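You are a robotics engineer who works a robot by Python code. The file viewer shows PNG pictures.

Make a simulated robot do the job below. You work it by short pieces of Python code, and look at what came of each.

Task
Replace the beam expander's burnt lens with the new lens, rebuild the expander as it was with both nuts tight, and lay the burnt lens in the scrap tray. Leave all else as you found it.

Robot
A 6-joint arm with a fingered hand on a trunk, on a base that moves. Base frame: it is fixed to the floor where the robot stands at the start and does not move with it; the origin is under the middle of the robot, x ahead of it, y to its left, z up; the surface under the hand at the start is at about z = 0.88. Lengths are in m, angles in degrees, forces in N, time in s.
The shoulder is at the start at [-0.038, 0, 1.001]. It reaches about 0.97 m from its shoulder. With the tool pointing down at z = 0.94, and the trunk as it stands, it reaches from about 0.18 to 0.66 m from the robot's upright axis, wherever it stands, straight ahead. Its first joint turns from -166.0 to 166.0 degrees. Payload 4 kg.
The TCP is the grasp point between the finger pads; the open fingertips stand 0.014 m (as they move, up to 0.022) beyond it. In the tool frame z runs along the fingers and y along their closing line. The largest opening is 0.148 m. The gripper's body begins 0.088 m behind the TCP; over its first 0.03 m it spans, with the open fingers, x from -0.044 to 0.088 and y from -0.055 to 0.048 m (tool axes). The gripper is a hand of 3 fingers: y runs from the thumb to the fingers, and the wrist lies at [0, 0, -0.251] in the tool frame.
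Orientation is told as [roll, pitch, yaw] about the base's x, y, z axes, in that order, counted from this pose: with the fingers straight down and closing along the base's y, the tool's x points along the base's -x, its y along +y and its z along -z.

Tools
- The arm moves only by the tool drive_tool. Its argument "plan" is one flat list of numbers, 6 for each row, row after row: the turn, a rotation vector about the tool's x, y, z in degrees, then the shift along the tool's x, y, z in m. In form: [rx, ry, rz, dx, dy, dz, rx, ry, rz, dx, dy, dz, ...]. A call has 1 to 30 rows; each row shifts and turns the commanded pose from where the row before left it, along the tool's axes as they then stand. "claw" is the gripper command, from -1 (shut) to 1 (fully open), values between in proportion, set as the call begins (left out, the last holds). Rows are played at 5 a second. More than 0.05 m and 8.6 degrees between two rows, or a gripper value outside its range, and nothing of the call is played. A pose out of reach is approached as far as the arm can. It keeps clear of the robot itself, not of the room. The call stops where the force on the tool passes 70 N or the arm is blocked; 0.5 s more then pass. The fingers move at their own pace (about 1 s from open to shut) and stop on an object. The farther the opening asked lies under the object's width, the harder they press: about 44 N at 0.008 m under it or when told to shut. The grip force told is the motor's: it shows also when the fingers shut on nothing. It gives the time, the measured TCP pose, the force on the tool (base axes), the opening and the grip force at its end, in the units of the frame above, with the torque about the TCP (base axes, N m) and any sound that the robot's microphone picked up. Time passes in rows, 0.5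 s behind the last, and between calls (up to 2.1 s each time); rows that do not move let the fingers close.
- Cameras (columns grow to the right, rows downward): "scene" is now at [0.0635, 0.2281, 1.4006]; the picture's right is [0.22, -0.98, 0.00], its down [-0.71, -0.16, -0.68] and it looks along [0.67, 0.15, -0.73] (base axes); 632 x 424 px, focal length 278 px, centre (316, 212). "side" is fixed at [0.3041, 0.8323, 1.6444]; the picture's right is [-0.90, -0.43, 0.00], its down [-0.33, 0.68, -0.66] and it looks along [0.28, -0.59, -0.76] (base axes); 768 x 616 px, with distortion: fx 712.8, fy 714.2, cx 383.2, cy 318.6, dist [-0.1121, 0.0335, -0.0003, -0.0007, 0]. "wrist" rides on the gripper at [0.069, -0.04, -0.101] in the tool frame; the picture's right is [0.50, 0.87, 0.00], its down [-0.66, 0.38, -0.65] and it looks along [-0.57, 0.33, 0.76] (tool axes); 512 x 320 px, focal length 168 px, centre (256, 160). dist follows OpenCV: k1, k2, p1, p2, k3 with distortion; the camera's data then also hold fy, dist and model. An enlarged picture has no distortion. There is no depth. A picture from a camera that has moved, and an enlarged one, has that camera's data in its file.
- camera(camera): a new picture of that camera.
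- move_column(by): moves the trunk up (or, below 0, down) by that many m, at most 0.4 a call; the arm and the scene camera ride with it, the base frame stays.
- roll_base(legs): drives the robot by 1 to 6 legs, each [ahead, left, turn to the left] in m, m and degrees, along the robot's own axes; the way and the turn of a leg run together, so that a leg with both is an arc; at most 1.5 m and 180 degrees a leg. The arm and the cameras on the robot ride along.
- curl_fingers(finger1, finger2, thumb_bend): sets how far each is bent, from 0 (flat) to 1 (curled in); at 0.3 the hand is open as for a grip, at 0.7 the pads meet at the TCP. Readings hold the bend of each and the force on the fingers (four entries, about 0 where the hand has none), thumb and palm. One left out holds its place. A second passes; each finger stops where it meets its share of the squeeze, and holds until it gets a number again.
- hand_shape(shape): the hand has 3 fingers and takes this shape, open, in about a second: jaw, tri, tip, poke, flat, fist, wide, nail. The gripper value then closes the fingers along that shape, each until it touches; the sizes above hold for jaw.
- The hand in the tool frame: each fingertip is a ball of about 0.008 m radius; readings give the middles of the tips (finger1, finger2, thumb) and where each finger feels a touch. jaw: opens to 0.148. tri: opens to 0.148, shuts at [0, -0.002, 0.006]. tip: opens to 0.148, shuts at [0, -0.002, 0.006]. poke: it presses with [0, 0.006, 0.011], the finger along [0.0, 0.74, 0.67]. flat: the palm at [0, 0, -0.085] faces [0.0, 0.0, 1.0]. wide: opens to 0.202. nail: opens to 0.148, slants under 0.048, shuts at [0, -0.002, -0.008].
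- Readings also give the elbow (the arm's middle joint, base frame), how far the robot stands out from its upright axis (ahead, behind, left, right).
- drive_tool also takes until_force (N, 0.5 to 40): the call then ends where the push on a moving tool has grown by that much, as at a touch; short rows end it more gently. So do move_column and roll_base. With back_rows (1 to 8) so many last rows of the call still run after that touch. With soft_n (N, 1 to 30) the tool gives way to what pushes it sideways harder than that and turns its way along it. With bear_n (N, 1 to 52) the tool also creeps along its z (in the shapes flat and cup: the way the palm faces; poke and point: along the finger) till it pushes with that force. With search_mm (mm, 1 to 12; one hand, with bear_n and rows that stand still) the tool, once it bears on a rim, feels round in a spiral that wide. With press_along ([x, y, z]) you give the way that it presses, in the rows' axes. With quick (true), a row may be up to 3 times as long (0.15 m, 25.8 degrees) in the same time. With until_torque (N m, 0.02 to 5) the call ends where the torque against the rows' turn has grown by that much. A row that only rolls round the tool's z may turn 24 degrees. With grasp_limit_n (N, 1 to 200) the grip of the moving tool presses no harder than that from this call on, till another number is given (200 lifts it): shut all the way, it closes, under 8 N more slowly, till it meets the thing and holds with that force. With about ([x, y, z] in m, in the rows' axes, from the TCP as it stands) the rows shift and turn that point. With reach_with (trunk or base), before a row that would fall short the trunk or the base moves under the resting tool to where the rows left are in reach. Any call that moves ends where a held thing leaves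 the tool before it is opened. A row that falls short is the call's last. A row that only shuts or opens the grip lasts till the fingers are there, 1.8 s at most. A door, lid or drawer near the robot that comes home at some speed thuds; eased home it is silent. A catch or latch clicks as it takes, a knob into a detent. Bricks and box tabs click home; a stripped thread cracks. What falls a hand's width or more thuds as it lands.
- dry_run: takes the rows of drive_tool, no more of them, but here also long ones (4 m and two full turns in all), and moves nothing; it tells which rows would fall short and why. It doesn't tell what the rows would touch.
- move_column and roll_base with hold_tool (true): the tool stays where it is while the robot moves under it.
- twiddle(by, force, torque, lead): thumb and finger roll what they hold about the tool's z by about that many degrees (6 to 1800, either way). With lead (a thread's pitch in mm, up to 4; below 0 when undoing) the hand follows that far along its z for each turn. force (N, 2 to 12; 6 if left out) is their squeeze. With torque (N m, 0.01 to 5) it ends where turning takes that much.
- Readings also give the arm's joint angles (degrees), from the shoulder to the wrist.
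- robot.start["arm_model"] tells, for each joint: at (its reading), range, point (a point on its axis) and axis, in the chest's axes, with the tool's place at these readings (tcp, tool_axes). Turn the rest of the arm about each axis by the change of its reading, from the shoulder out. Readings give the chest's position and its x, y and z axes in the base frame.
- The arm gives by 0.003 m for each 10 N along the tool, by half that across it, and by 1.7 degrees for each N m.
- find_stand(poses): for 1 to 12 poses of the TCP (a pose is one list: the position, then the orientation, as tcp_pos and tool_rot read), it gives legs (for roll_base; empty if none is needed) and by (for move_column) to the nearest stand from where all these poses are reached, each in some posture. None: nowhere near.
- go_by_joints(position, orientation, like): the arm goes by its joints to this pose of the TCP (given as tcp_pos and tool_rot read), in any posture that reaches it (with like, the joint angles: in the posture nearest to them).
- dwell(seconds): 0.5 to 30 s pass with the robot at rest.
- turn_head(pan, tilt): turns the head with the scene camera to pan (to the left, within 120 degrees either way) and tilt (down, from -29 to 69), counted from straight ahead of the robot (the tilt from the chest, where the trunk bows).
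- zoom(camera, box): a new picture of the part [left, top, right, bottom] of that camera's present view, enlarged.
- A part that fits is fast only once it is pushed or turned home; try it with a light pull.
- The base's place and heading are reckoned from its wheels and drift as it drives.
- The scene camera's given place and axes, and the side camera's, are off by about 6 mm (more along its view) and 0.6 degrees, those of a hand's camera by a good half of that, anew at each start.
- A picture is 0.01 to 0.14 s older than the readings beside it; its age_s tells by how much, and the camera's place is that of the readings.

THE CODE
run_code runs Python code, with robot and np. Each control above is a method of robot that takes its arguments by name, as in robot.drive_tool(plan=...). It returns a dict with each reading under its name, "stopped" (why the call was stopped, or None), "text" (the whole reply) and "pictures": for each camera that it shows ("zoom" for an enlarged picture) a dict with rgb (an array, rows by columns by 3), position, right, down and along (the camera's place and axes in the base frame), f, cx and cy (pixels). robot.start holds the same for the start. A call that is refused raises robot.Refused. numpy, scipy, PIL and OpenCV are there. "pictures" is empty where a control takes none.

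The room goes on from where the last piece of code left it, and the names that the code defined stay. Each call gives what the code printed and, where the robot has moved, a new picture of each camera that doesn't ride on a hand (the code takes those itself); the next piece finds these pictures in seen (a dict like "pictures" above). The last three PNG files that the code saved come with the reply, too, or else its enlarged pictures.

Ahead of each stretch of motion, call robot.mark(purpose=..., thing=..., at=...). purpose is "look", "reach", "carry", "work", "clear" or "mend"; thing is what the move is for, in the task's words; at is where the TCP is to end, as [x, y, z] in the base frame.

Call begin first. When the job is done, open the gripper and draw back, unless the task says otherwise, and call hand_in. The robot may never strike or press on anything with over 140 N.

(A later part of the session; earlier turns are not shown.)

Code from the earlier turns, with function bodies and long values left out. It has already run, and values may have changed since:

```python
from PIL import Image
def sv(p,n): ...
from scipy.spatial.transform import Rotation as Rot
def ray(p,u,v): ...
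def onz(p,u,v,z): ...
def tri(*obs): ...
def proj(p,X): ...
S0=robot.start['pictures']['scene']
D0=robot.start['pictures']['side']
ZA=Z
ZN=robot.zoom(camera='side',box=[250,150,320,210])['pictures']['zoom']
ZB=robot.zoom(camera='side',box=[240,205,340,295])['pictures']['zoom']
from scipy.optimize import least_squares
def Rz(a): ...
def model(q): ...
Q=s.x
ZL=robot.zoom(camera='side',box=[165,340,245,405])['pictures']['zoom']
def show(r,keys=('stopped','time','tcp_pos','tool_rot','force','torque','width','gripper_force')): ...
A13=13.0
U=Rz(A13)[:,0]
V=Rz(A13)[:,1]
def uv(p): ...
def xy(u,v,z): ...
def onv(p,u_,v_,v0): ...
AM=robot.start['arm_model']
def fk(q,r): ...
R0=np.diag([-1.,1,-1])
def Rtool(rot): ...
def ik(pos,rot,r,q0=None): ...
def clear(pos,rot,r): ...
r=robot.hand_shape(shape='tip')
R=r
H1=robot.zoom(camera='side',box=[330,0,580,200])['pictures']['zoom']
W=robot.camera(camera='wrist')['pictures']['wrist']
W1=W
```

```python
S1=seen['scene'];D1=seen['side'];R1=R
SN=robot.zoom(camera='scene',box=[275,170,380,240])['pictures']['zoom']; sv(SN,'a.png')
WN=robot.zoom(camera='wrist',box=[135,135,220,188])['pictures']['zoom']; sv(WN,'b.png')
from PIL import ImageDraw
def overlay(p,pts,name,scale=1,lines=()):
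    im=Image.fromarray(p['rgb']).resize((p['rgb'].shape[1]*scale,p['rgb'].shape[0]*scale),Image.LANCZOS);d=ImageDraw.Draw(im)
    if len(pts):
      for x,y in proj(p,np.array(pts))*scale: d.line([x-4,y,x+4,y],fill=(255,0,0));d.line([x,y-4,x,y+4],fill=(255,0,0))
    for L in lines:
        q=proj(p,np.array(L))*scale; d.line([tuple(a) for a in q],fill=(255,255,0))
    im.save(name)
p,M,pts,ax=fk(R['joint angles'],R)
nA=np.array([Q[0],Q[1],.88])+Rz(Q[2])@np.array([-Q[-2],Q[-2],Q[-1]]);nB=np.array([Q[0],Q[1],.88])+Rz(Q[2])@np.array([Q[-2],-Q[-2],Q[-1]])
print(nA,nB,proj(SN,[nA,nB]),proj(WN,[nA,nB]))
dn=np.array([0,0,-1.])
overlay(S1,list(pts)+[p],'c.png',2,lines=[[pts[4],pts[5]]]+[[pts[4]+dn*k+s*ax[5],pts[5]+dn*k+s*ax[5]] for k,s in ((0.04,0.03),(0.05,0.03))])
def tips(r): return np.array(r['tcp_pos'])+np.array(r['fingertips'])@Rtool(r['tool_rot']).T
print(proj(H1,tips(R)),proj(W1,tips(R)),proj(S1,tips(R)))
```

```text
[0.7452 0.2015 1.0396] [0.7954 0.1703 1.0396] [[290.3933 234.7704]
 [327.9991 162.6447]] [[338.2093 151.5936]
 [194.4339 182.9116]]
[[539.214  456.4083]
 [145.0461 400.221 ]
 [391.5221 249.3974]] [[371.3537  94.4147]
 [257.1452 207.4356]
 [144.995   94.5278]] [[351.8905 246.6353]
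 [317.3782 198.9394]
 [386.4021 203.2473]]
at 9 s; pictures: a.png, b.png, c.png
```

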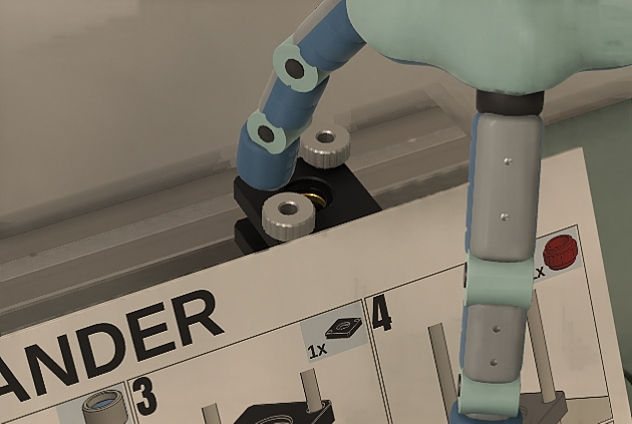

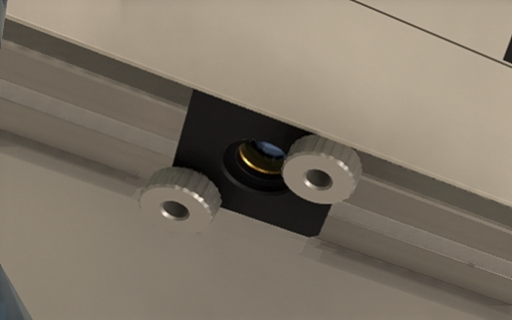

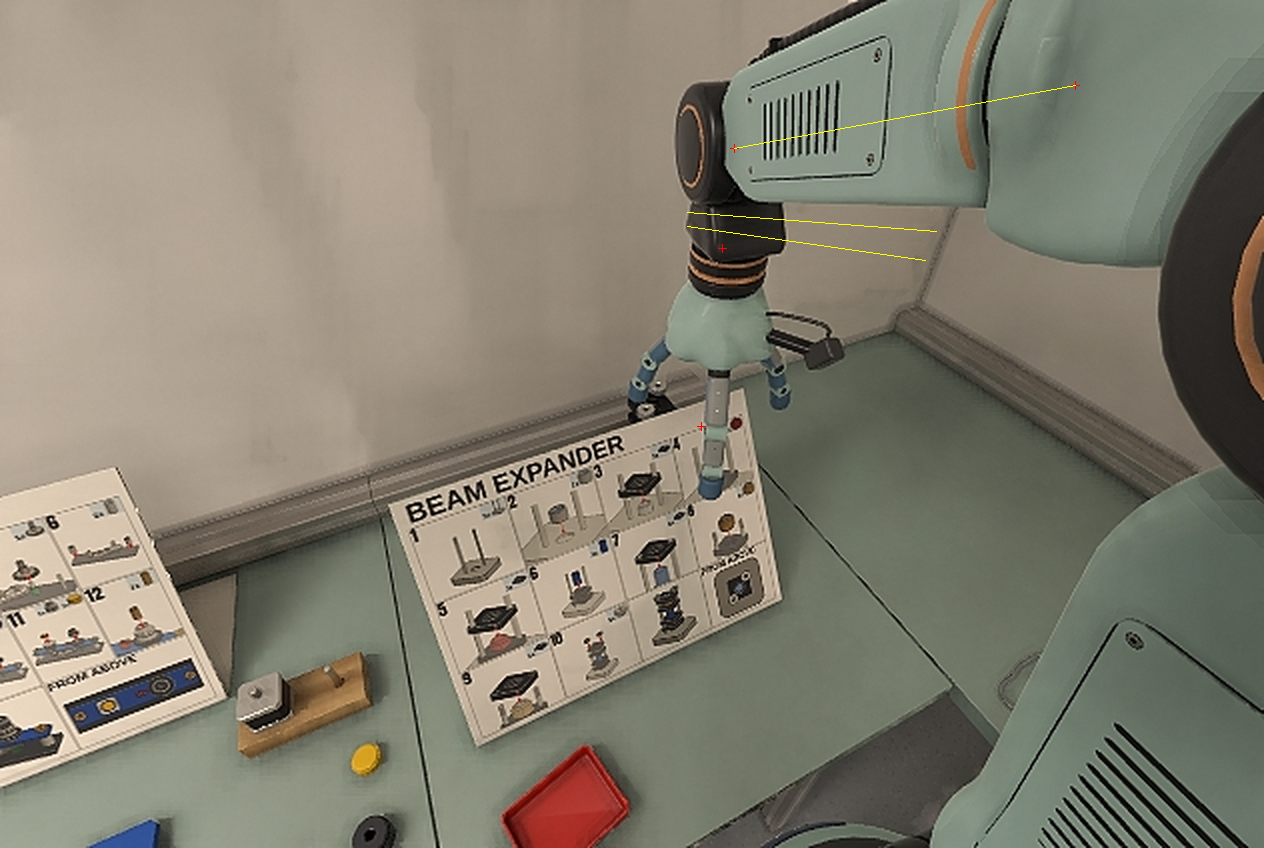

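```python
print(tri((SN,288,208),(WN,319,179),(ZN,450,377)),tri((SN,326,136),(WN,175,210),(ZN,253,148)))
print(tri((SN,288,208),(WN,319,179)),tri((SN,326,136),(WN,175,210)))
from scipy.spatial.transform import Slerp
def claw(w): return float(np.clip(2*w/0.148-1,-1,1))
def pose(r=None):
    r=R if r is None else r
    return np.array(r['tcp_pos'],float),Rtool(r['tool_rot'])
def rows_between(P,Ms):
    out=[]
    for i in range(1,len(P)):
        out+=list(np.degrees(Rot.from_matrix(Ms[i-1].T@Ms[i]).as_rotvec()))+list(Ms[i-1].T@(P[i]-P[i-1]))
    return [float(x) for x in out]
def plan_path(way,step=0.035,dstep=7.0,rnd=0.03,n=None,start=None):
    """way: list of (pos,M or None); rounded corners, eased ends"""
    p0,M0=pose() if start is None else start
    P=[p0];Ms=[M0]
    for p,M in way: P.append(np.array(p,float));Ms.append(Ms[-1] if M is None else M)
    L=[max(np.linalg.norm(P[i+1]-P[i]),np.degrees(Rot.from_matrix(Ms[i].T@Ms[i+1]).magnitude())*step/dstep,1e-5) for i in range(len(P)-1)]
    s=np.r_[0,np.cumsum(L)];P=np.array(P);sl=Slerp(s,Rot.from_matrix(np.array(Ms)))
    if n is None: n=int(min(30,max(2,np.ceil(s[-1]/step*1.25)+1)))
    t=np.linspace(0,1,n+1);a=0.2
    e=np.where(t<a,t*t/(2*a),np.where(t>1-a,(1-a)-(1-t)**2/(2*a),t-a/2))/(1-a)
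    PP=[];MM=[]
    for x in e*s[-1]:
        h=min(rnd,x,s[-1]-x);xs=np.clip(x+np.linspace(-h,h,11),0,s[-1])
        PP.append(np.array([np.interp(xs,s,P[:,k]).mean() for k in range(3)]));MM.append(sl(xs).mean().as_matrix())
    return PP,MM
LOG=[]
def go(way,w=None,step=0.035,dstep=7.0,rnd=0.03,n=None,extra=0,quiet=False,**kw):
    global R
    PP,MM=plan_path(way,step,dstep,rnd,n)
    plan=rows_between(PP,MM)+[0.0]*6*extra
    if w is not None: kw['claw']=claw(w)
    R=robot.drive_tool(plan=plan,**kw);LOG.append(R)
    if not quiet: st()
    return R
def st(r=None):
    r=R if r is None else r
    print('stop',r['stopped'],'| t',r['time'],'| uvz',uv(r['tcp_pos']),'rot',r['tool_rot'],'F',r['force'],'T',r['torque'],'w',r['width'],'g',r['gripper_force'],'ff',r['finger forces'],'bend',r['bend'],'tips',r['fingertips'],'J',r['joint angles'],'chest',uv(r['chest position']))
    known=('time','tcp_pos','tool_rot','force','torque','width','gripper_force','shape','bend','finger forces','fingertips','joint angles','elbow','trunk travel','robot x','stands out','chest','head pan')
    for l in r['text'].split('\n'):
        if l and not l.startswith(known): print('   >',l)
MV=Rtool([0,0,13])
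go([(xy(0.735,0.04,1.205),MV),(xy(0.772,0.028,1.15),MV),(xy(0.772,0.028,1.095),MV)],w=0.045)
W2=robot.camera(camera='wrist')['pictures']['wrist']; R2=R
W2z=robot.zoom(camera='wrist',box=[176,30,336,130])['pictures']['zoom']; sv(W2z,'b.png'); sv(W2,'a.png')
D2z=robot.zoom(camera='side',box=[215,60,385,230])['pictures']['zoom']; sv(D2z,'c.png')
```

```text
(array([0.7494, 0.2019, 1.0472]), [0.0045, 0.0035, 0.0079]) (array([0.7986, 0.171 , 1.0481]), [0.0049, 0.0033, 0.0081])
(array([0.7529, 0.201 , 1.0492]), [0.0006, 0.0006]) (array([0.8025, 0.1698, 1.05  ]), [0.0009, 0.0009])
stop None | t 11.6 | uvz [0.774  0.0286 1.0931] rot [0.0, -0.2, 13.1] F [-1.1, -0.2, -0.2] T [-0.01, -0.03, 0.0] w 0.0458 g 0.1 ff [0.0, 0.0, 0.0, 0.1, 0.0, 0.1] bend [0.58, 0.58, 0.58] tips [[0.0264, 0.0162, 0.0059], [-0.0265, 0.0155, 0.0048], [0.0002, -0.0303, 0.006]] J [10.1, 36.0, 0.0, 70.1, 0.9, 69.6, -100.4] chest [0.143  0.1331 1.1691]
   > joints allow a turn about the tool's z of: [270.0, -70.0]
at 12 s; pictures: scene, side, b.png, a.png, c.png
```

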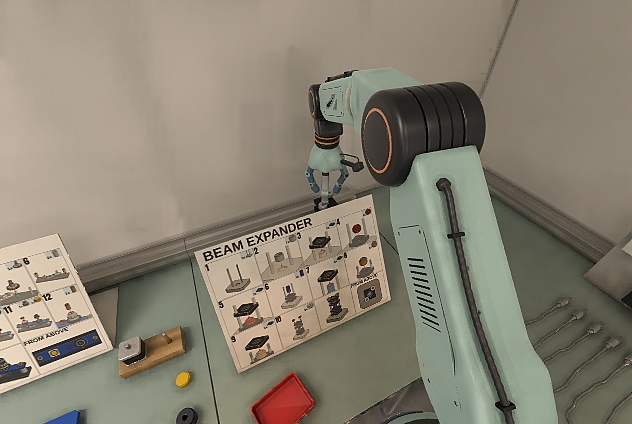

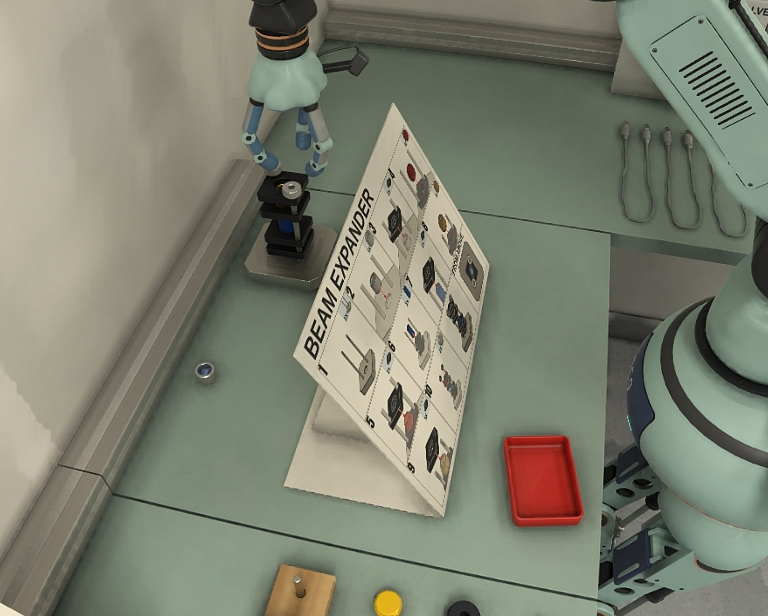

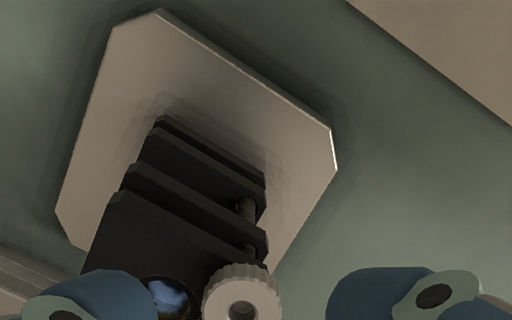

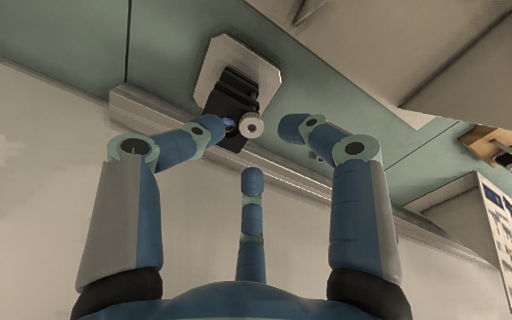

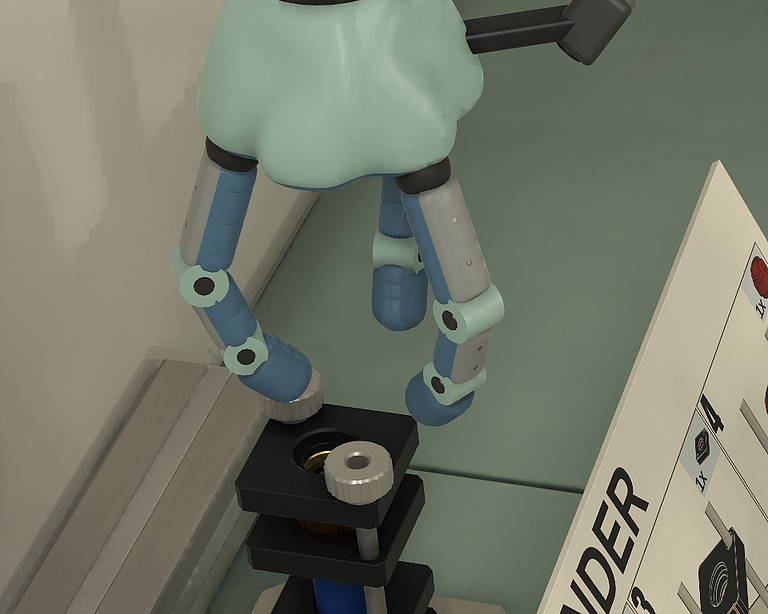

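```python
def zm(cam,c,half,name=None):
    W_,H_={'wrist':(512,320),'side':(768,616),'scene':(632,424)}[cam]
    hx=half;hy=half*H_/W_
    c=[min(max(c[0],hx),W_-hx),min(max(c[1],hy),H_-hy)]
    p=robot.zoom(camera=cam,box=[int(round(x)) for x in (c[0]-hx,c[1]-hy,c[0]+hx,c[1]+hy)])['pictures']['zoom']
    p['cam']=cam;p['R']=R
    if name: sv(p,name)
    return p
Wa=zm('wrist',(240,70),64,'a.png')
Wb=zm('wrist',(252,150),72,'b.png')
Sa=zm('scene',(330,180),53,'c.png')
print(proj(Wb,tips(R)),proj(Sa,tips(R)),proj(D2z,tips(R)))
```

```text
[[398.2024  96.0549]
 [270.0293 250.2695]
 [144.6285  93.8817]] [[269.4937 344.7226]
 [222.8821 278.5112]
 [332.4659 286.7541]] [[395.4532 392.2364]
 [256.303  368.5933]
 [364.6224 308.2379]]
at 12 s; pictures: a.png, b.png, c.png
```

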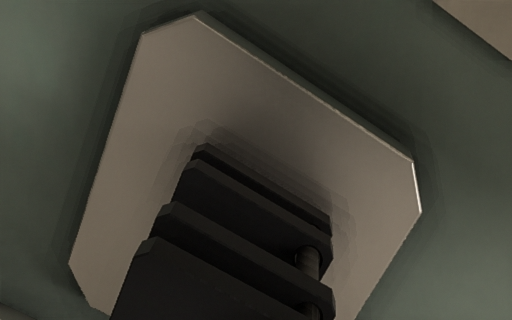

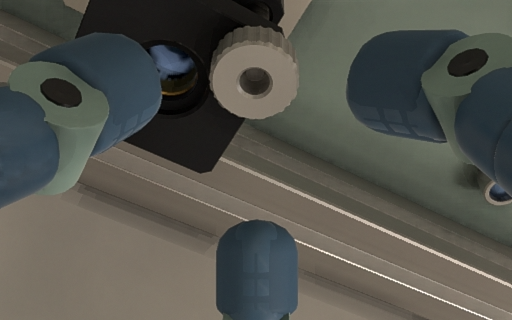

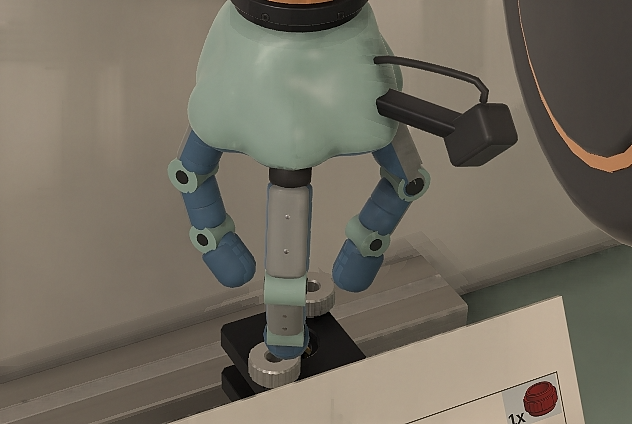

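```python
for p_,c_,r_ in ((ZA,'side',None),(ZB,'side',None),(ZN,'side',None),(ZL,'side',None),(D0,'side',None),(H1,'side',R1),(D2z,'side',R2),(W1,'wrist',R1),(WN,'wrist',R1),(W2,'wrist',R2),(W2z,'wrist',R2),(SN,'scene',R1),(S1,'scene',R1)):
    p_['cam']=c_;p_['R']=r_
CAL={'side':np.zeros(6),'wrist':np.zeros(6),'scene':np.zeros(6)}
def cc(p,cal=None):
    c=(CAL if cal is None else cal)[p['cam']]
    A=np.array([p['right'],p['down'],p['along']]).T
    q=dict(p);q['position']=np.array(p['position'])+A@c[3:]
    A=A@Rot.from_rotvec(c[:3]).as_matrix();q['right'],q['down'],q['along']=A.T
    return q
names='cx,cy,yaw,B,cb,hb,P,cp,t,z1,z2,z3,z4,a,zn,z0'.split(',')
def objobs(q):
    cx,cy,yaw,B,cb,hb,P,cp,t,z1,z2,z3,z4,a,zn,z0=q
    L=[]
    L+=[(ZB,(125,522),(B-cb,B,0)),(ZB,(522,588),(-B+cb,B,0)),(ZB,(110,457),(B-cb,B,hb)),(ZB,(516,523),(-B+cb,B,hb)),(ZB,(73,402),(B,B-cb,hb)),(ZB,(597,487),(-B,B-cb,hb)),(ZB,(710,208),(-B,-B+cb,hb)),(ZB,(668,157),(-B+cb,-B,hb)),(ZB,(211,128),(B,-B+cb,hb))]
    L+=[(ZN,(112,457),(P-cp,P,z4)),(ZN,(123,519),(P-cp,P,z4-t)),(ZN,(100,441),(P,P-cp,z4)),(ZN,(605,250),(-P+cp,-P,z4)),(ZN,(619,266),(-P,-P+cp,z4)),(ZN,(625,328),(-P,-P+cp,z4-t)),(ZN,(495,573),(-P+cp,P,z4-t)),(ZN,(514,565),(-P,P-cp,z4-t))]
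    L+=[(ZN,(623,420),(-P+cp,-P,z3)),(ZN,(637,436),(-P,-P+cp,z3)),(ZN,(643,495),(-P,-P+cp,z3-t)),(ZB,(185,46),(P-cp,P,z3)),(ZB,(191,86),(P-cp,P,z3-t)),(ZB,(437,122),(-P+cp,P,z3-t))]
    L+=[(ZB,(215,219),(P-cp,P,z2)),(ZB,(222,257),(P-cp,P,z2-t)),(ZB,(456,292),(-P+cp,P,z2-t)),(ZB,(529,79),(-P+cp,-P,z2)),(ZB,(538,90),(-P,-P+cp,z2))]
    L+=[(ZB,(229,300),(P-cp,P,z1)),(ZB,(236,337),(P-cp,P,z1-t)),(ZB,(467,372),(-P+cp,P,z1-t)),(ZB,(547,171),(-P,-P+cp,z1))]
    L+=[(ZN,(253,148),(a,-a,zn)),(ZN,(450,377),(-a,a,zn)),(ZB,(458,381),(-a,a,hb)),(ZB,(437,231),(-a,a,z2))]
    L+=[(SN,(288,208),(-a,a,zn)),(SN,(326,136),(a,-a,zn)),(WN,(319,179),(-a,a,zn)),(WN,(175,210),(a,-a,zn)),(Wb,(255,82),(-a,a,zn))]
    L+=[(Wa,(142,34),(-B+cb,-B,hb)),(Wa,(195,15),(-B,-B+cb,hb)),(Wa,(412,162),(-B,B-cb,hb)),(Wa,(421,212),(-B+cb,B,hb)),(Wa,(69,264),(B-cb,-B,hb)),(Wa,(90,305),(B,-B+cb,hb))]
    L+=[(Wb,(200,173),(P,P-cp,z4)),(Wb,(212,170),(P-cp,P,z4)),(Wa,(135,255),(-P+cp,-P,z4)),(Wa,(148,251),(-P,-P+cp,z4))]
    return [(p,u_,np.array([cx,cy,z0])+Rz(yaw)@np.array(X),1.5) for p,u_,X in L]
AZ={1:30,2:150,3:270}
def dot(p,f,r,z,h):
    a=np.radians(AZ[f]);er=np.array([np.cos(a),np.sin(a),0]);et=np.array([-np.sin(a),np.cos(a),0])
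    P0,M=pose(p['R']);X=P0+M@(er*r+[0,0,z]);s=np.sign((p['position']-X)@(M@et))
    return X+s*h*(M@et)
def handobs(h):
    k0,d0,k1,d1,hk,hd=h[0:2],h[2:4],h[4:6],h[6:8],h[8],h[9]
    L=[(H1,(530,319),1,k0,hk),(H1,(547,413),1,d0,hd),(H1,(219,280),2,k0,hk),(H1,(185,367),2,d0,hd),(W1,(103,145),3,k0,hk),(W1,(118,98),3,d0,hd),(W1,(391,146),1,k0,hk),(W1,(377,98),1,d0,hd),(SN,(294,68),2,k0,hk),(SN,(265,133),2,d0,hd),
       (D2z,(203,286),2,k1,hk),(D2z,(245,357),2,d1,hd),(D2z,(451,320),1,k1,hk),(D2z,(438,384),1,d1,hd),(W2,(134,147),3,k1,hk),(Wb,(61,92),3,d1,hd),(W2,(353,148),1,k1,hk),(Wb,(467,62),1,d1,hd),(Sa,(181,177),2,k1,hk),(Sa,(203,239),2,d1,hd),(Sa,(415,187),3,k1,hk),(Sa,(376,244),3,d1,hd)]
    O=[(p,u_,dot(p,f,k[0],k[1],hh),2.0) for p,u_,f,k,hh in L]
    for p,u_,f,rr in [(H1,(567,460),1,.082),(H1,(164,406),2,.082),(H1,(417,251),3,.082),(D2z,(284,377),2,.0305),(D2z,(432,399),1,.0305),(D2z,(399,305),3,.0305),(Wb,(257,259),2,.0305),(Wb,(398,86),1,.0305),(Wb,(110,88),3,.0305),(Sa,(235,268),2,.0305),(Sa,(352,272),3,.0305)]:
        O.append((p,u_,dot(p,f,rr,0.006,0),5.0))
    return O
EXTRA=[]
def res(x):
    cal={'side':x[0:6],'wrist':x[6:12],'scene':x[12:18]}
    O=objobs(x[18:34])+handobs(x[34:44])+[(p,u_,f(x),s) for p,u_,f,s in EXTRA]
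    cache={}
    out=[]
    for p,u_,X,s in O:
        if id(p) not in cache: cache[id(p)]=cc(p,cal)
        out.append((proj(cache[id(p)],X)[0]-u_)/s)
    pr=[x[0:3]/.01,x[3:6]/.007,x[6:9]/.006,x[9:12]/.003,x[12:15]/.01,x[15:18]/.006]
    return np.concatenate(out+pr)
x0=np.r_[np.zeros(18),Q,0.88,[.065,-.035,.078,-.012,.055,-.035,.042,-.008,.01,.009]]
s=least_squares(res,x0,x_scale='jac');X_=s.x
CAL={'side':X_[0:6],'wrist':X_[6:12],'scene':X_[12:18]}
sd=np.sqrt(np.diag(np.linalg.inv(s.jac.T@s.jac)))
print(CAL);print({n:(round(float(a),4),round(float(b),4)) for n,a,b in zip(names,X_[18:34],sd[18:34])});print(X_[34:]);print(s.fun.std(),s.fun.round(1))
E=dict(zip(names,X_[18:34]));print(uv([E['cx'],E['cy'],0]))
```

```text
{'side': array([ 0.0013, -0.0108, -0.0041,  0.0006,  0.0014, -0.0054]), 'wrist': array([-0.001 ,  0.0065,  0.0015,  0.0016, -0.0008,  0.0046]), 'scene': array([-0.0068, -0.0105,  0.0008,  0.0019,  0.0008,  0.0017])}
{'cx': (0.7807, 0.0003), 'cy': (0.1917, 0.0003), 'yaw': (13.4504, 0.1463), 'B': (0.0599, 0.0002), 'cb': (0.014, 0.0002), 'hb': (0.0204, 0.0004), 'P': (0.0289, 0.0001), 'cp': (0.0026, 0.0001), 't': (0.0109, 0.0001), 'z1': (0.0424, 0.0004), 'z2': (0.066, 0.0004), 'z3': (0.1143, 0.0005), 'z4': (0.1445, 0.0005), 'a': (0.0211, 0.0001), 'zn': (0.1601, 0.0006), 'z0': (0.8808, 0.001)}
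[ 0.0659 -0.0466  0.0779 -0.0137  0.0575 -0.0422  0.0439 -0.0088  0.0083  0.0063]
1.3601752937342573 [-0.6 -0.1  1.2  0.1  0.3 -0.3 -0.1 -0.1 -0.6  0.3 -0.1  0.3 -0.6 -1.2 -1.   0.1 -0.6  1.4 -0.1 -0.3 -0.1  0.2  0.3  0.8  1.2  0.7 -0.  -0.9  0.4
 -0.5 -3.4  0.3 -0.3 -0.5  1.3  0.9 -0.  -0.7  0.2 -0.1  0.1 -0.5  0.8 -0.1 -1.7  0.3  0.5  0.2  0.3 -0.   0.2  1.1  0.6  0.9 -0.2 -0.3  0.6 -0.
  0.3 -0.4 -0.3  0.7 -0.5 -0.4  0.1 -0.   0.2 -0.   0.5  0.1  1.2 -2.2  0.  -0.1  0.  -0.1  1.2  0.3  1.1  0.8  0.3  0.1 -0.7  0.2 -1.   0.5 -0.3
 -0.7 -0.6  0.2 -1.2 -0.9 -0.5  0.3  1.  -0.2 -0.6  0.4  0.3 -0.6  0.7 -0.5 -0.2 -0.2  0.9  0.6  1.   0.   0.1 -0.3  3.  -0.1  3.3  0.4  3.8 -1.
  3.2  0.2  0.  -0.1  0.6 -0.  -1.6  0.5  2.4 -0.4 -0.1  1.2 -1.3 -0.5  4.1  1.  -5.3 -7.4  2.6  0.2 -3.6  7.2 -1.1 -1.4  1.5  0.3 -2.2 -0.7  1.4
  2.3 -1.1 -0.2  1.  -0.  -0.4  0.5  0.8 -0.8 -1.2 -1.2 -0.9  1.1  0.5 -1.7 -2.1  1.4  3.3  1.1  0.3 -0.1 -1.2  0.2  0.1 -1.1 -0.4  0.1  0.2 -0.8
 -0.2  1.1  0.2  0.5 -0.3  1.5 -0.7 -1.1  0.1  0.3  0.1  0.3]
[0.8038 0.0112 0.    ]
at 12 s; pictures: none, as the robot has not moved
```

```python
def handobs(h):
    k0,d0,k1,d1,hk,hd=h[0:2],h[2:4],h[4:6],h[6:8],h[8],h[9]
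    tk0,td0,tk1,td1=h[10:12],h[12:14],h[14:16],h[16:18]
    L=[(H1,(530,319),1,k0,hk),(H1,(547,413),1,d0,hd),(H1,(219,280),2,k0,hk),(H1,(185,367),2,d0,hd),(W1,(103,145),3,tk0,hk),(W1,(118,98),3,td0,hd),(W1,(391,146),1,k0,hk),(W1,(377,98),1,d0,hd),(SN,(294,68),2,k0,hk),(SN,(265,133),2,d0,hd),
       (D2z,(203,286),2,k1,hk),(D2z,(245,357),2,d1,hd),(D2z,(451,320),1,k1,hk),(D2z,(438,384),1,d1,hd),(W2,(134,147),3,tk1,hk),(Wb,(61,92),3,td1,hd),(W2,(353,148),1,k1,hk),(Wb,(467,62),1,d1,hd),(Sa,(181,177),2,k1,hk),(Sa,(203,239),2,d1,hd),(Sa,(415,187),3,tk1,hk),(Sa,(376,244),3,td1,hd)]
    O=[(p,u_,dot(p,f,k[0],k[1],hh),2.0) for p,u_,f,k,hh in L]
    for p,u_,f,rr in [(H1,(567,460),1,.082),(H1,(164,406),2,.082),(H1,(417,251),3,.082),(D2z,(284,377),2,.0305),(D2z,(432,399),1,.0305),(D2z,(399,305),3,.0305),(Wb,(257,259),2,.0305),(Wb,(398,86),1,.0305),(Wb,(110,88),3,.0305),(Sa,(235,268),2,.0305),(Sa,(352,272),3,.0305)]:
        O.append((p,u_,dot(p,f,rr,0.006,0),4.0))
    return O
def res(x):
    cal={'side':x[0:6],'wrist':x[6:12],'scene':x[12:18]}
    O=objobs(x[18:34])+handobs(x[34:52])+[(p,u_,f(x),s) for p,u_,f,s in EXTRA]
    cache={}
    out=[]
    for p,u_,X,s in O:
        if id(p) not in cache: cache[id(p)]=cc(p,cal)
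        out.append((proj(cache[id(p)],X)[0]-u_)/s)
    pr=[x[0:3]/.01,x[3:6]/.007,x[6:9]/.006,x[9:12]/.003,x[12:15]/.01,x[15:18]/.006]
    return np.concatenate(out+pr)
def fit(x0):
    global X_,CAL,E,C0
    s=least_squares(res,x0,x_scale='jac',loss='soft_l1');X_=s.x
    CAL={'side':X_[0:6],'wrist':X_[6:12],'scene':X_[12:18]}
    E=dict(zip(names,X_[18:34]));C0=np.array([E['cx'],E['cy'],E['z0']])
    print(CAL);print({n:round(float(a),4) for n,a in E.items()});print(X_[34:]);print(s.fun.std(),'centre',uv(C0))
    return s
s=fit(np.r_[X_[:44],X_[34:42]])
print(s.fun[102:].round(1).reshape(-1,2).tolist())
def loc(x,y,z): return C0+Rz(E['yaw'])@np.array([x,y,z])
nA=loc(-E['a'],E['a'],E['zn']);nB=loc(E['a'],-E['a'],E['zn']);print(uv(nA),uv(nB))
```

```text
{'side': array([ 0.0019, -0.0139, -0.0065,  0.0036,  0.0015, -0.0033]), 'wrist': array([-0.001 ,  0.0066, -0.0026,  0.0028, -0.0001,  0.0049]), 'scene': array([-0.004 , -0.0156,  0.0019,  0.005 ,  0.0027,  0.0014])}
{'cx': 0.7803, 'cy': 0.1929, 'yaw': 13.6274, 'B': 0.0598, 'cb': 0.014, 'hb': 0.0204, 'P': 0.0289, 'cp': 0.0027, 't': 0.0109, 'z1': 0.0423, 'z2': 0.0659, 'z3': 0.114, 'z4': 0.144, 'a': 0.021, 'zn': 0.1596, 'z0': 0.8821}
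[ 0.0654 -0.0457  0.0773 -0.014   0.0565 -0.0415  0.0464 -0.0093  0.0074  0.0073  0.066  -0.0473  0.0776 -0.0172  0.0594 -0.0415  0.0399 -0.0134]
0.8208403272588856 centre [0.8037 0.0124 0.8821]
[[0.1, 0.0], [-0.3, 0.4], [1.0, -0.0], [1.2, -0.4], [0.0, 0.0], [0.0, 0.0], [1.0, -1.3], [1.7, -0.7], [0.5, 0.0], [-0.1, 0.2], [-0.3, -0.1], [-0.7, 0.0], [-0.0, 0.6], [0.1, 0.8], [0.2, -0.8], [-0.3, 0.0], [-0.0, 0.3], [-0.3, 0.7], [1.0, -0.5], [-0.4, -0.1], [-0.2, -0.9], [-0.8, 0.3], [-1.2, -0.2], [1.2, -0.1], [-0.1, 0.6], [1.2, -1.1], [-1.4, -1.6], [-0.9, 1.3], [-0.7, -2.8], [-4.0, 1.0], [2.6, 0.4], [0.8, 0.0], [-1.0, 0.4], [0.2, -1.4], [-0.6, 0.5], [0.2, -0.5], [-0.2, 1.1], [-0.4, 0.9], [-0.0, 1.6], [-0.4, -1.6], [0.2, 0.8], [0.4, 0.2]]
[0.7825 0.0332 1.0417] [ 0.8249 -0.0084  1.0417]
at 12 s; pictures: none, as the robot has not moved
```

```python
robot.mark(purpose='reach',thing='near nut',at=[float(nA[0]),float(nA[1]),1.044])
go([(np.r_[nA[:2],1.07],MV),(np.r_[nA[:2],1.044],MV)],w=0.038,step=0.015,until_force=5)
Wc=zm('wrist',(252,150),64,'a.png')
Dc=zm('side',(288,178),50,'b.png')
print(proj(cc(Wc),nA),proj(cc(Wc),tips(R)))
```

```text
stop None | t 14.0 | uvz [0.7802 0.0323 1.0444] rot [0.3, 0.3, 13.0] F [-1.1, 0.1, 0.7] T [0.03, -0.01, 0.0] w 0.0372 g 0.0 ff [0.1, 0.0, 0.0, 0.1, 0.0, 0.1] bend [0.6, 0.6, 0.6] tips [[0.0237, 0.0133, 0.0058], [-0.0229, 0.0125, 0.0064], [-0.0002, -0.0275, 0.006]] J [9.6, 40.0, 0.0, 71.2, 1.0, 65.1, -100.0] chest [0.1431 0.1331 1.1691]
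   > joints allow a turn about the tool's z of: [270.0, -70.0]
[[255.7666 164.1909]] [[388.6303  80.941 ]
 [256.0836 239.8653]
 [122.8431  81.2933]]
at 14 s; pictures: scene, side, a.png, b.png
```

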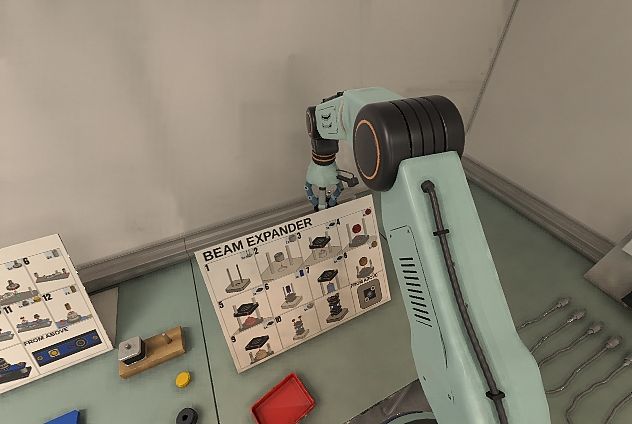

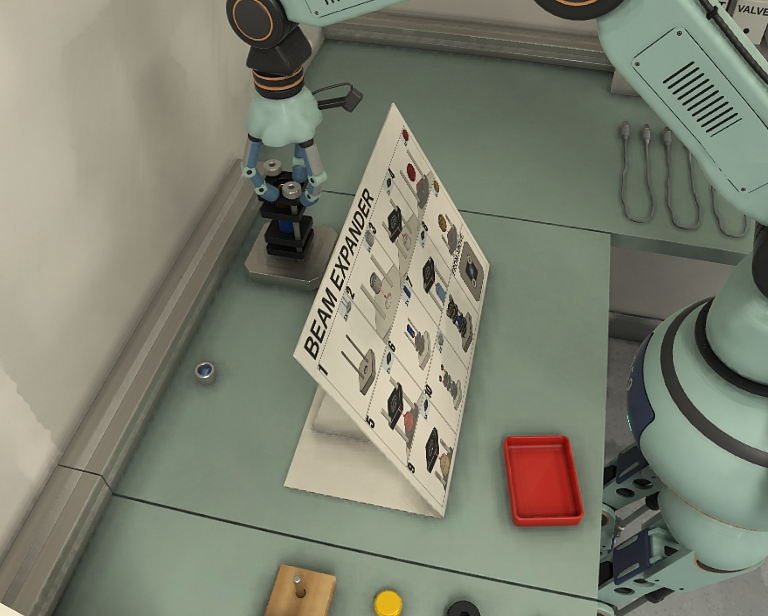

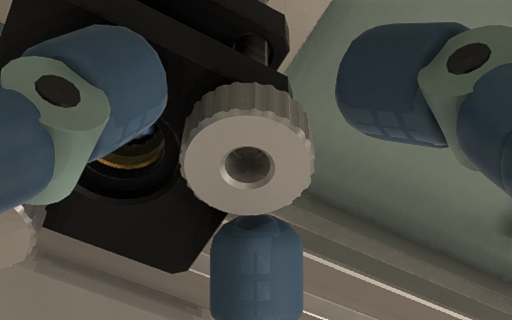

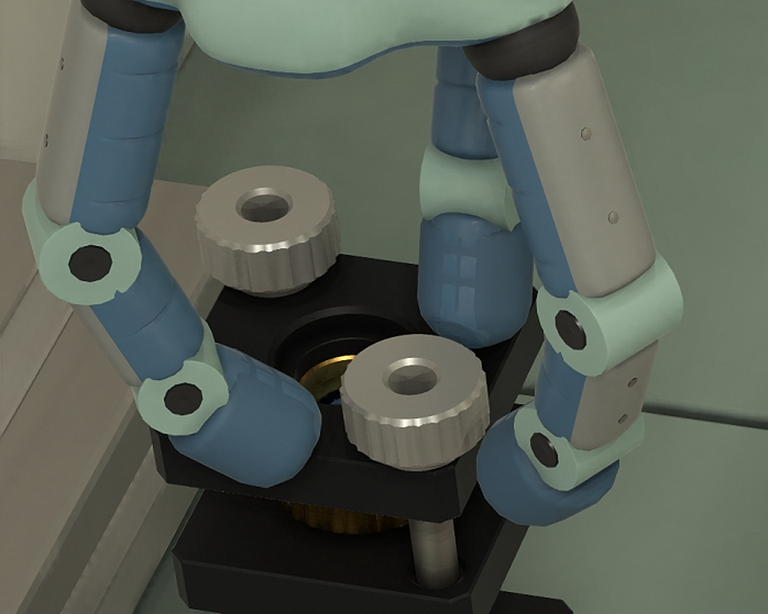

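```python
def tcp_from_wrist(p):
    A=np.array([p['right'],p['down'],p['along']]).T
    M=A@AW.T; return np.array(p['position'])-M@PW,M
w0=robot.start['pictures']['wrist'];M0=Rtool([0,0,0])
AW=Rtool(R1['tool_rot']).T@np.array([W1['right'],W1['down'],W1['along']]).T
print(AW,M0.T@np.array([w0['right'],w0['down'],w0['along']]).T)
AW=M0.T@np.array([w0['right'],w0['down'],w0['along']]).T
for p_,r_ in ((w0,robot.start),(W1,R1),(W2,R2),(W2z,R2),(Wa,R2),(Wb,R2),(Wc,R)):
    print(Rtool(r_['tool_rot']).T@(np.array(p_['position'])-r_['tcp_pos']),uv(p_['position']))
```

```text
[[ 0.4978 -0.6563 -0.5671]
 [ 0.8674  0.3768  0.3251]
 [ 0.0002 -0.6536  0.7568]] [[ 0.4995 -0.6554 -0.5666]
 [ 0.8663  0.3779  0.3267]
 [ 0.     -0.654   0.7565]]
[ 0.0691 -0.0407 -0.1001] [ 0.2824 -0.167   1.1476]
[ 0.0672 -0.0402 -0.1006] [0.4947 0.0318 1.3131]
[ 0.0703 -0.0404 -0.1028] [ 0.7033 -0.0119  1.1957]
[ 0.0703 -0.0404 -0.1028] [ 0.7033 -0.0119  1.1957]
[ 0.0703 -0.0404 -0.1028] [ 0.7033 -0.0119  1.1957]
[ 0.0703 -0.0404 -0.1028] [ 0.7033 -0.0119  1.1957]
[ 0.0677 -0.0403 -0.1021] [ 0.713  -0.0085  1.1466]
at 14 s; pictures: none, as the robot has not moved
```

```python
r=robot.camera(camera='wrist');print(r['text']);print({k:v for k,v in r['pictures']['wrist'].items() if k!='rgb'});print(R['tcp_pos'],R['time'])
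r=robot.dry_run(plan=[0,0,0,0,0,0.001]);print(r['text'])
```

```text
taken
{'position': array([0.6966, 0.1521, 1.1466]), 'right': array([-0.6812,  0.732 ,  0.0087]), 'down': array([0.5595, 0.5128, 0.651 ]), 'along': array([ 0.4721,  0.4483, -0.759 ]), 'f': 167.7, 'cx': 256.0, 'cy': 160.0, 'age_s': 0.048}
[0.7529, 0.207, 1.0444] 14.0
every row is in reach
fingertips at the last pose, as now bent (base frame): [[0.728, 0.215, 1.038], [0.773, 0.225, 1.038], [0.759, 0.181, 1.038]]
at 14 s; pictures: scene, side
```

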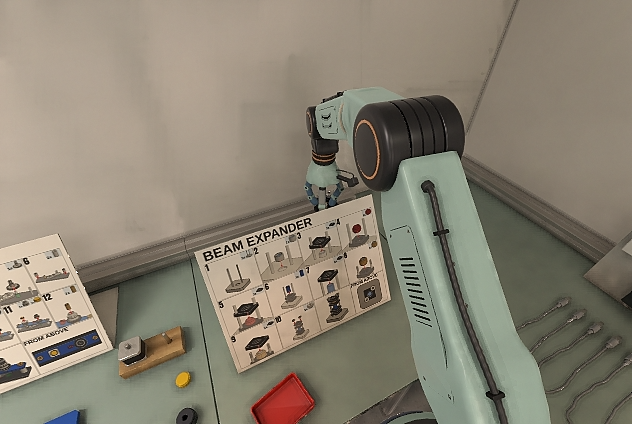

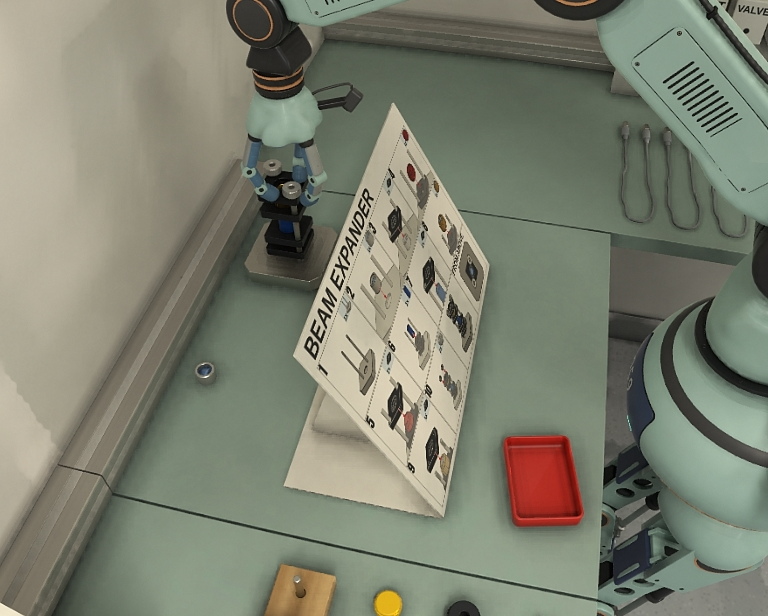

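```python
PW=np.array([0.0693,-0.040,-0.101])
def settle(r,p=None):
    if p is None: p=robot.camera(camera='wrist')['pictures']['wrist']
    P,M=tcp_from_wrist(p)
    r['raw_pos']=r.get('raw_pos',r['tcp_pos']);r['tcp_pos']=P;r['tool_rot']=Rot.from_matrix(M@R0).as_euler('xyz',degrees=True);p['cam']='wrist';p['R']=r;r['W']=p
    return r
settle(R1,W1);settle(R2,W2);settle(R);R3=R
for r_ in (R1,R2,R3): print(uv(r_['tcp_pos']),r_['tool_rot'])
def lx(x,X):
    q=dict(zip(names,x[18:34]));return np.array([q['cx'],q['cy'],q['z0']])+Rz(q['yaw'])@np.array(eval(X,{},q))
EXTRA=[(Wc,(247,166),lambda x:lx(x,'(-a,a,zn)'),1.0),(Wc,(174,273),lambda x:lx(x,'(P,P-cp,z4)'),1.5),(Wc,(189,270),lambda x:lx(x,'(P-cp,P,z4)'),1.5),(Dc,(414,375),lambda x:lx(x,'(-a,a,zn)'),1.0),(Dc,(265,203),lambda x:lx(x,'(a,-a,zn)'),1.0)]
s=fit(X_)
nA=loc(-E['a'],E['a'],E['zn']);nB=loc(E['a'],-E['a'],E['zn']);print(uv(nA),uv(nB))
print(s.fun[102:].round(1).reshape(-1,2).tolist())
print('nutA from Wc',uv(onz(cc(Wc),247,166,nA[2])),tri((cc(Wc),247,166),(cc(Dc),414,375)))
print(proj(cc(Wc),tips(R)),proj(cc(Dc),tips(R)))
```

```text
[0.5644 0.0718 1.2123] [-0.0233 -0.184  12.9804]
[0.7729 0.0283 1.095 ] [ 0.0734 -0.1708 13.0841]
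[0.7815 0.032  1.0453] [ 0.3216  0.442  12.9731]
{'side': array([ 0.0016, -0.0111, -0.0042, -0.0004, -0.0017,  0.0052]), 'wrist': array([-0.0008,  0.0014, -0.0045,  0.0036, -0.0003,  0.0053]), 'scene': array([-0.0062, -0.0068,  0.0004, -0.0012,  0.0001,  0.0023])}
{'cx': 0.7799, 'cy': 0.1919, 'yaw': 13.4467, 'B': 0.0592, 'cb': 0.0138, 'hb': 0.0202, 'P': 0.0286, 'cp': 0.0026, 't': 0.0108, 'z1': 0.0419, 'z2': 0.0653, 'z3': 0.1129, 'z4': 0.1426, 'a': 0.0208, 'zn': 0.1581, 'z0': 0.8848}
[ 0.0661 -0.0469  0.0776 -0.0151  0.0562 -0.0417  0.0458 -0.0097  0.0091  0.0084  0.0656 -0.047   0.0778 -0.016   0.0576 -0.0423  0.0392 -0.0142]
0.7928407478211417 centre [0.8031 0.0115 0.8848]
[0.7821 0.0322 1.043 ] [ 0.8241 -0.0091  1.043 ]
[[0.5, -0.1], [0.1, 0.6], [-0.0, -0.2], [0.3, -0.4], [-0.0, 0.0], [-0.0, 0.0], [-0.4, -0.2], [0.2, 0.3], [0.0, -0.1], [0.1, 0.0], [0.3, 0.0], [0.4, -0.2], [-0.5, 0.3], [-0.3, 0.1], [0.0, -0.3], [-0.2, 0.1], [1.1, -0.2], [0.1, -0.1], [0.5, -0.2], [-0.5, -0.0], [-0.2, -0.3], [-0.3, 0.4], [-0.8, 0.2], [0.6, 0.2], [-0.2, 0.4], [1.3, -1.3], [-0.8, -1.8], [-0.5, 0.9], [-0.6, -1.9], [-3.2, 1.3], [2.1, 0.6], [0.9, -0.1], [-0.9, 0.4], [3.9, 0.1], [0.8, -0.3], [0.2, -0.2], [-1.9, 0.2], [-0.7, 0.5], [0.2, -1.1], [-0.4, -0.1], [-0.2, 0.7], [-0.1, 0.2], [-0.8, 1.2], [-0.1, 1.8], [-0.6, -0.7], [0.0, -0.2], [0.0, 0.4]]
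nutA from Wc [0.7825 0.0315 1.043 ] (array([0.7551, 0.2067, 1.0428]), [0.0003, 0.0003])
[[383.2903  89.9728]
 [251.5225 247.2119]
 [116.6511  89.7014]] [[523.0465 456.2166]
 [272.3689 419.5604]
 [464.7607 298.3044]]
at 14 s; pictures: none, as the robot has not moved
```

```python
def go(way,w=None,step=0.035,dstep=7.0,rnd=0.03,n=None,extra=0,quiet=False,**kw):
    global R
    PP,MM=plan_path(way,step,dstep,rnd,n)
    plan=rows_between(PP,MM)+[0.0]*6*extra
    if w is not None: kw['claw']=claw(w)
    R=settle(robot.drive_tool(plan=plan,**kw));LOG.append(R)
    if not quiet: st()
    return R
def do(fn,quiet=False,**kw):
    global R
    R=settle(getattr(robot,fn)(**kw));LOG.append(R)
    if not quiet: st()
    return R
def st(r=None):
    r=R if r is None else r
    print('stop',r['stopped'],'| t',r['time'],'| uvz',uv(r['tcp_pos']),'rot',np.round(r['tool_rot'],1),'F',r['force'],'T',r['torque'],'w',r['width'],'g',r['gripper_force'],'ff',r['finger forces'],'bend',r['bend'],'tips',r['fingertips'],'J',r['joint angles'],'chest',uv(r['chest position']))
    known=('time','tcp_pos','tool_rot','force:','torque:','width','gripper_force','shape','bend','finger forces','fingertips','joint angles','elbow','trunk travel','robot x','stands out','chest','head pan','joints allow')
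    for l in r['text'].split('\n'):
        if l and not l.startswith(known): print('   >',l)
robot.mark(purpose='work',thing='near nut',at=[float(nA[0]),float(nA[1]),1.05])
go([(xy(0.7825,0.0316,1.0447),MV)],w=0.0,n=2,extra=1,grasp_limit_n=8)
Wd=zm('wrist',(252,150),64,'a.png')
do('twiddle',by=-360,lead=-1.25,force=8)
We=zm('wrist',(252,150),64,'b.png')
De=zm('side',(288,178),50,'c.png')
```

```text
stop None | t 15.1 | uvz [0.7835 0.0336 1.045 ] rot [ 0.  -0.  13.1] F [-0.1, -0.6, 0.3] T [0.01, 0.01, 0.0] w 0.0214 g 7.7 ff [2.6, 2.3, 0.0, 0.1, 3.0, 0.0] bend [0.64, 0.64, 0.64] tips [[0.0163, 0.0087, 0.0059], [-0.0175, 0.0094, 0.0059], [-0.0008, -0.0199, 0.0062]] J [9.4, 39.9, 0.0, 71.4, 0.8, 64.5, -99.8] chest [0.1429 0.1333 1.1691]
   > touch: [[0.0104, 0.0059, 0.0062], [-0.0112, 0.0058, 0.0066], [-0.001, -0.0143, 0.0059]]
stop None | t 56.4 | uvz [0.7834 0.0309 1.0483] rot [ 0.2 -0.5 12.5] F [-0.1, 0.0, 0.0] T [0.01, -0.01, 0.01] w 0.031 g 0.0 ff [0.1, 0.0, 0.0, 0.0, 0.0, 0.1] bend [0.62, 0.62, 0.61] tips [[0.0203, 0.011, 0.0062], [-0.0201, 0.0108, 0.0063], [-0.0001, -0.0232, 0.0057]] J [9.8, 39.7, 0.0, 71.6, 1.2, 64.2, -99.7] chest [0.143  0.1331 1.1691]
   > mean force: [-0.48, -0.27, -0.18]
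   > fingers rolled: -360.0
   > strokes: 4
at 56 s; pictures: scene, side, a.png, b.png, c.png
```

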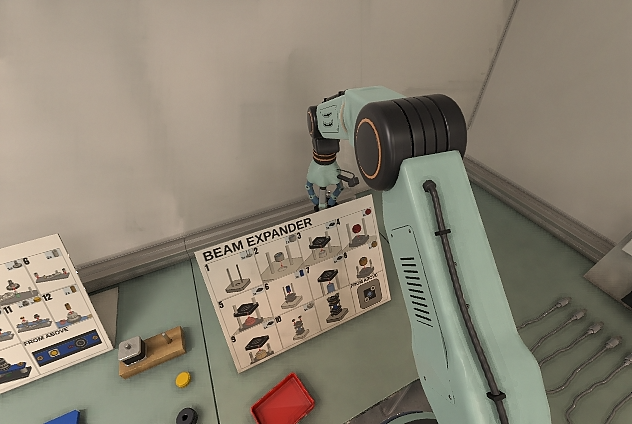

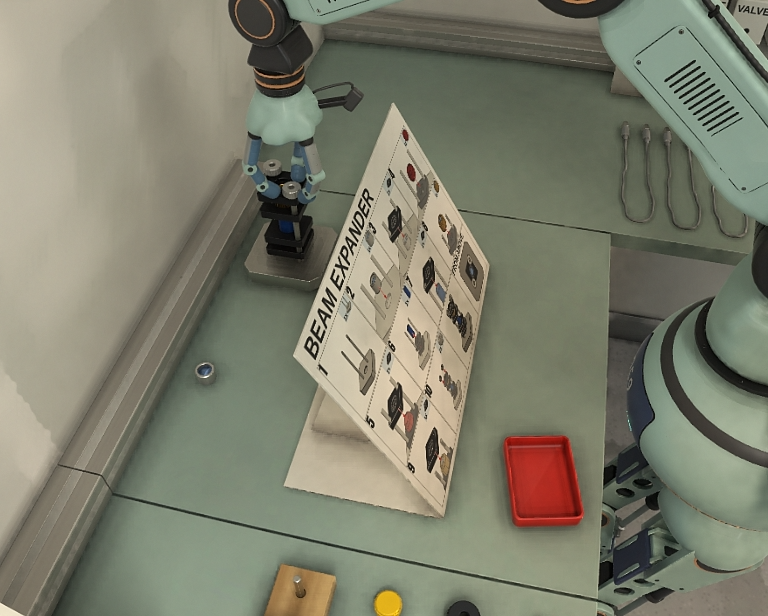

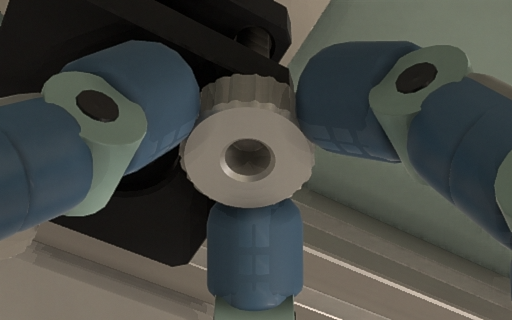

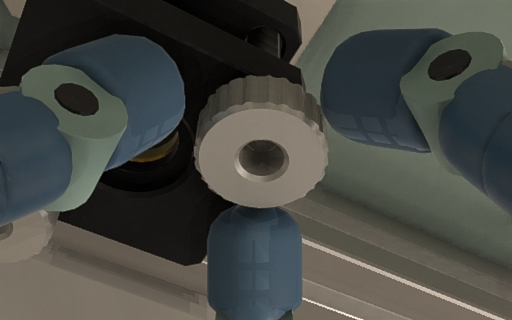

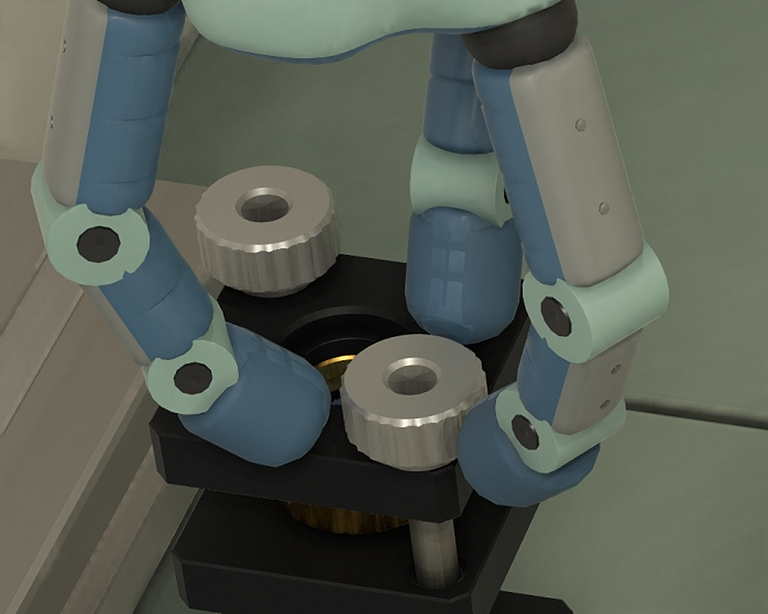

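```python
a=Dc['rgb'][310:490,320:510];b=De['rgb'][310:490,320:510];d=np.clip(np.abs(a.astype(int)-b)*5,0,255).astype(np.uint8)
Image.fromarray(np.hstack([a,b,d])).resize((1140,360),Image.LANCZOS).save('a.png')
Df=zm('side',(320,100),64,'b.png')
Sf=zm('scene',(400,170),100,'c.png')
S1['cam']='scene';S0['cam']='scene'
print('board TR',uv(tri((cc(SN),583,148),(cc(D2z),718,161))[0]),'TL',uv(tri((cc(S1),194.5,252.5),(cc(D0),294,355))[0]))
print('corner', uv(tri((cc(S1),447,166),(cc(D0),325,40))[0]),tri((cc(S1),447,166),(cc(D0),325,40))[1])
```

```text
board TR [ 0.6595 -0.0406  1.1438] TL [0.6542 0.3774 1.1437]
corner [ 0.9584 -0.6784  0.875 ] [0.0005, 0.0005]
at 56 s; pictures: a.png, b.png, c.png
```

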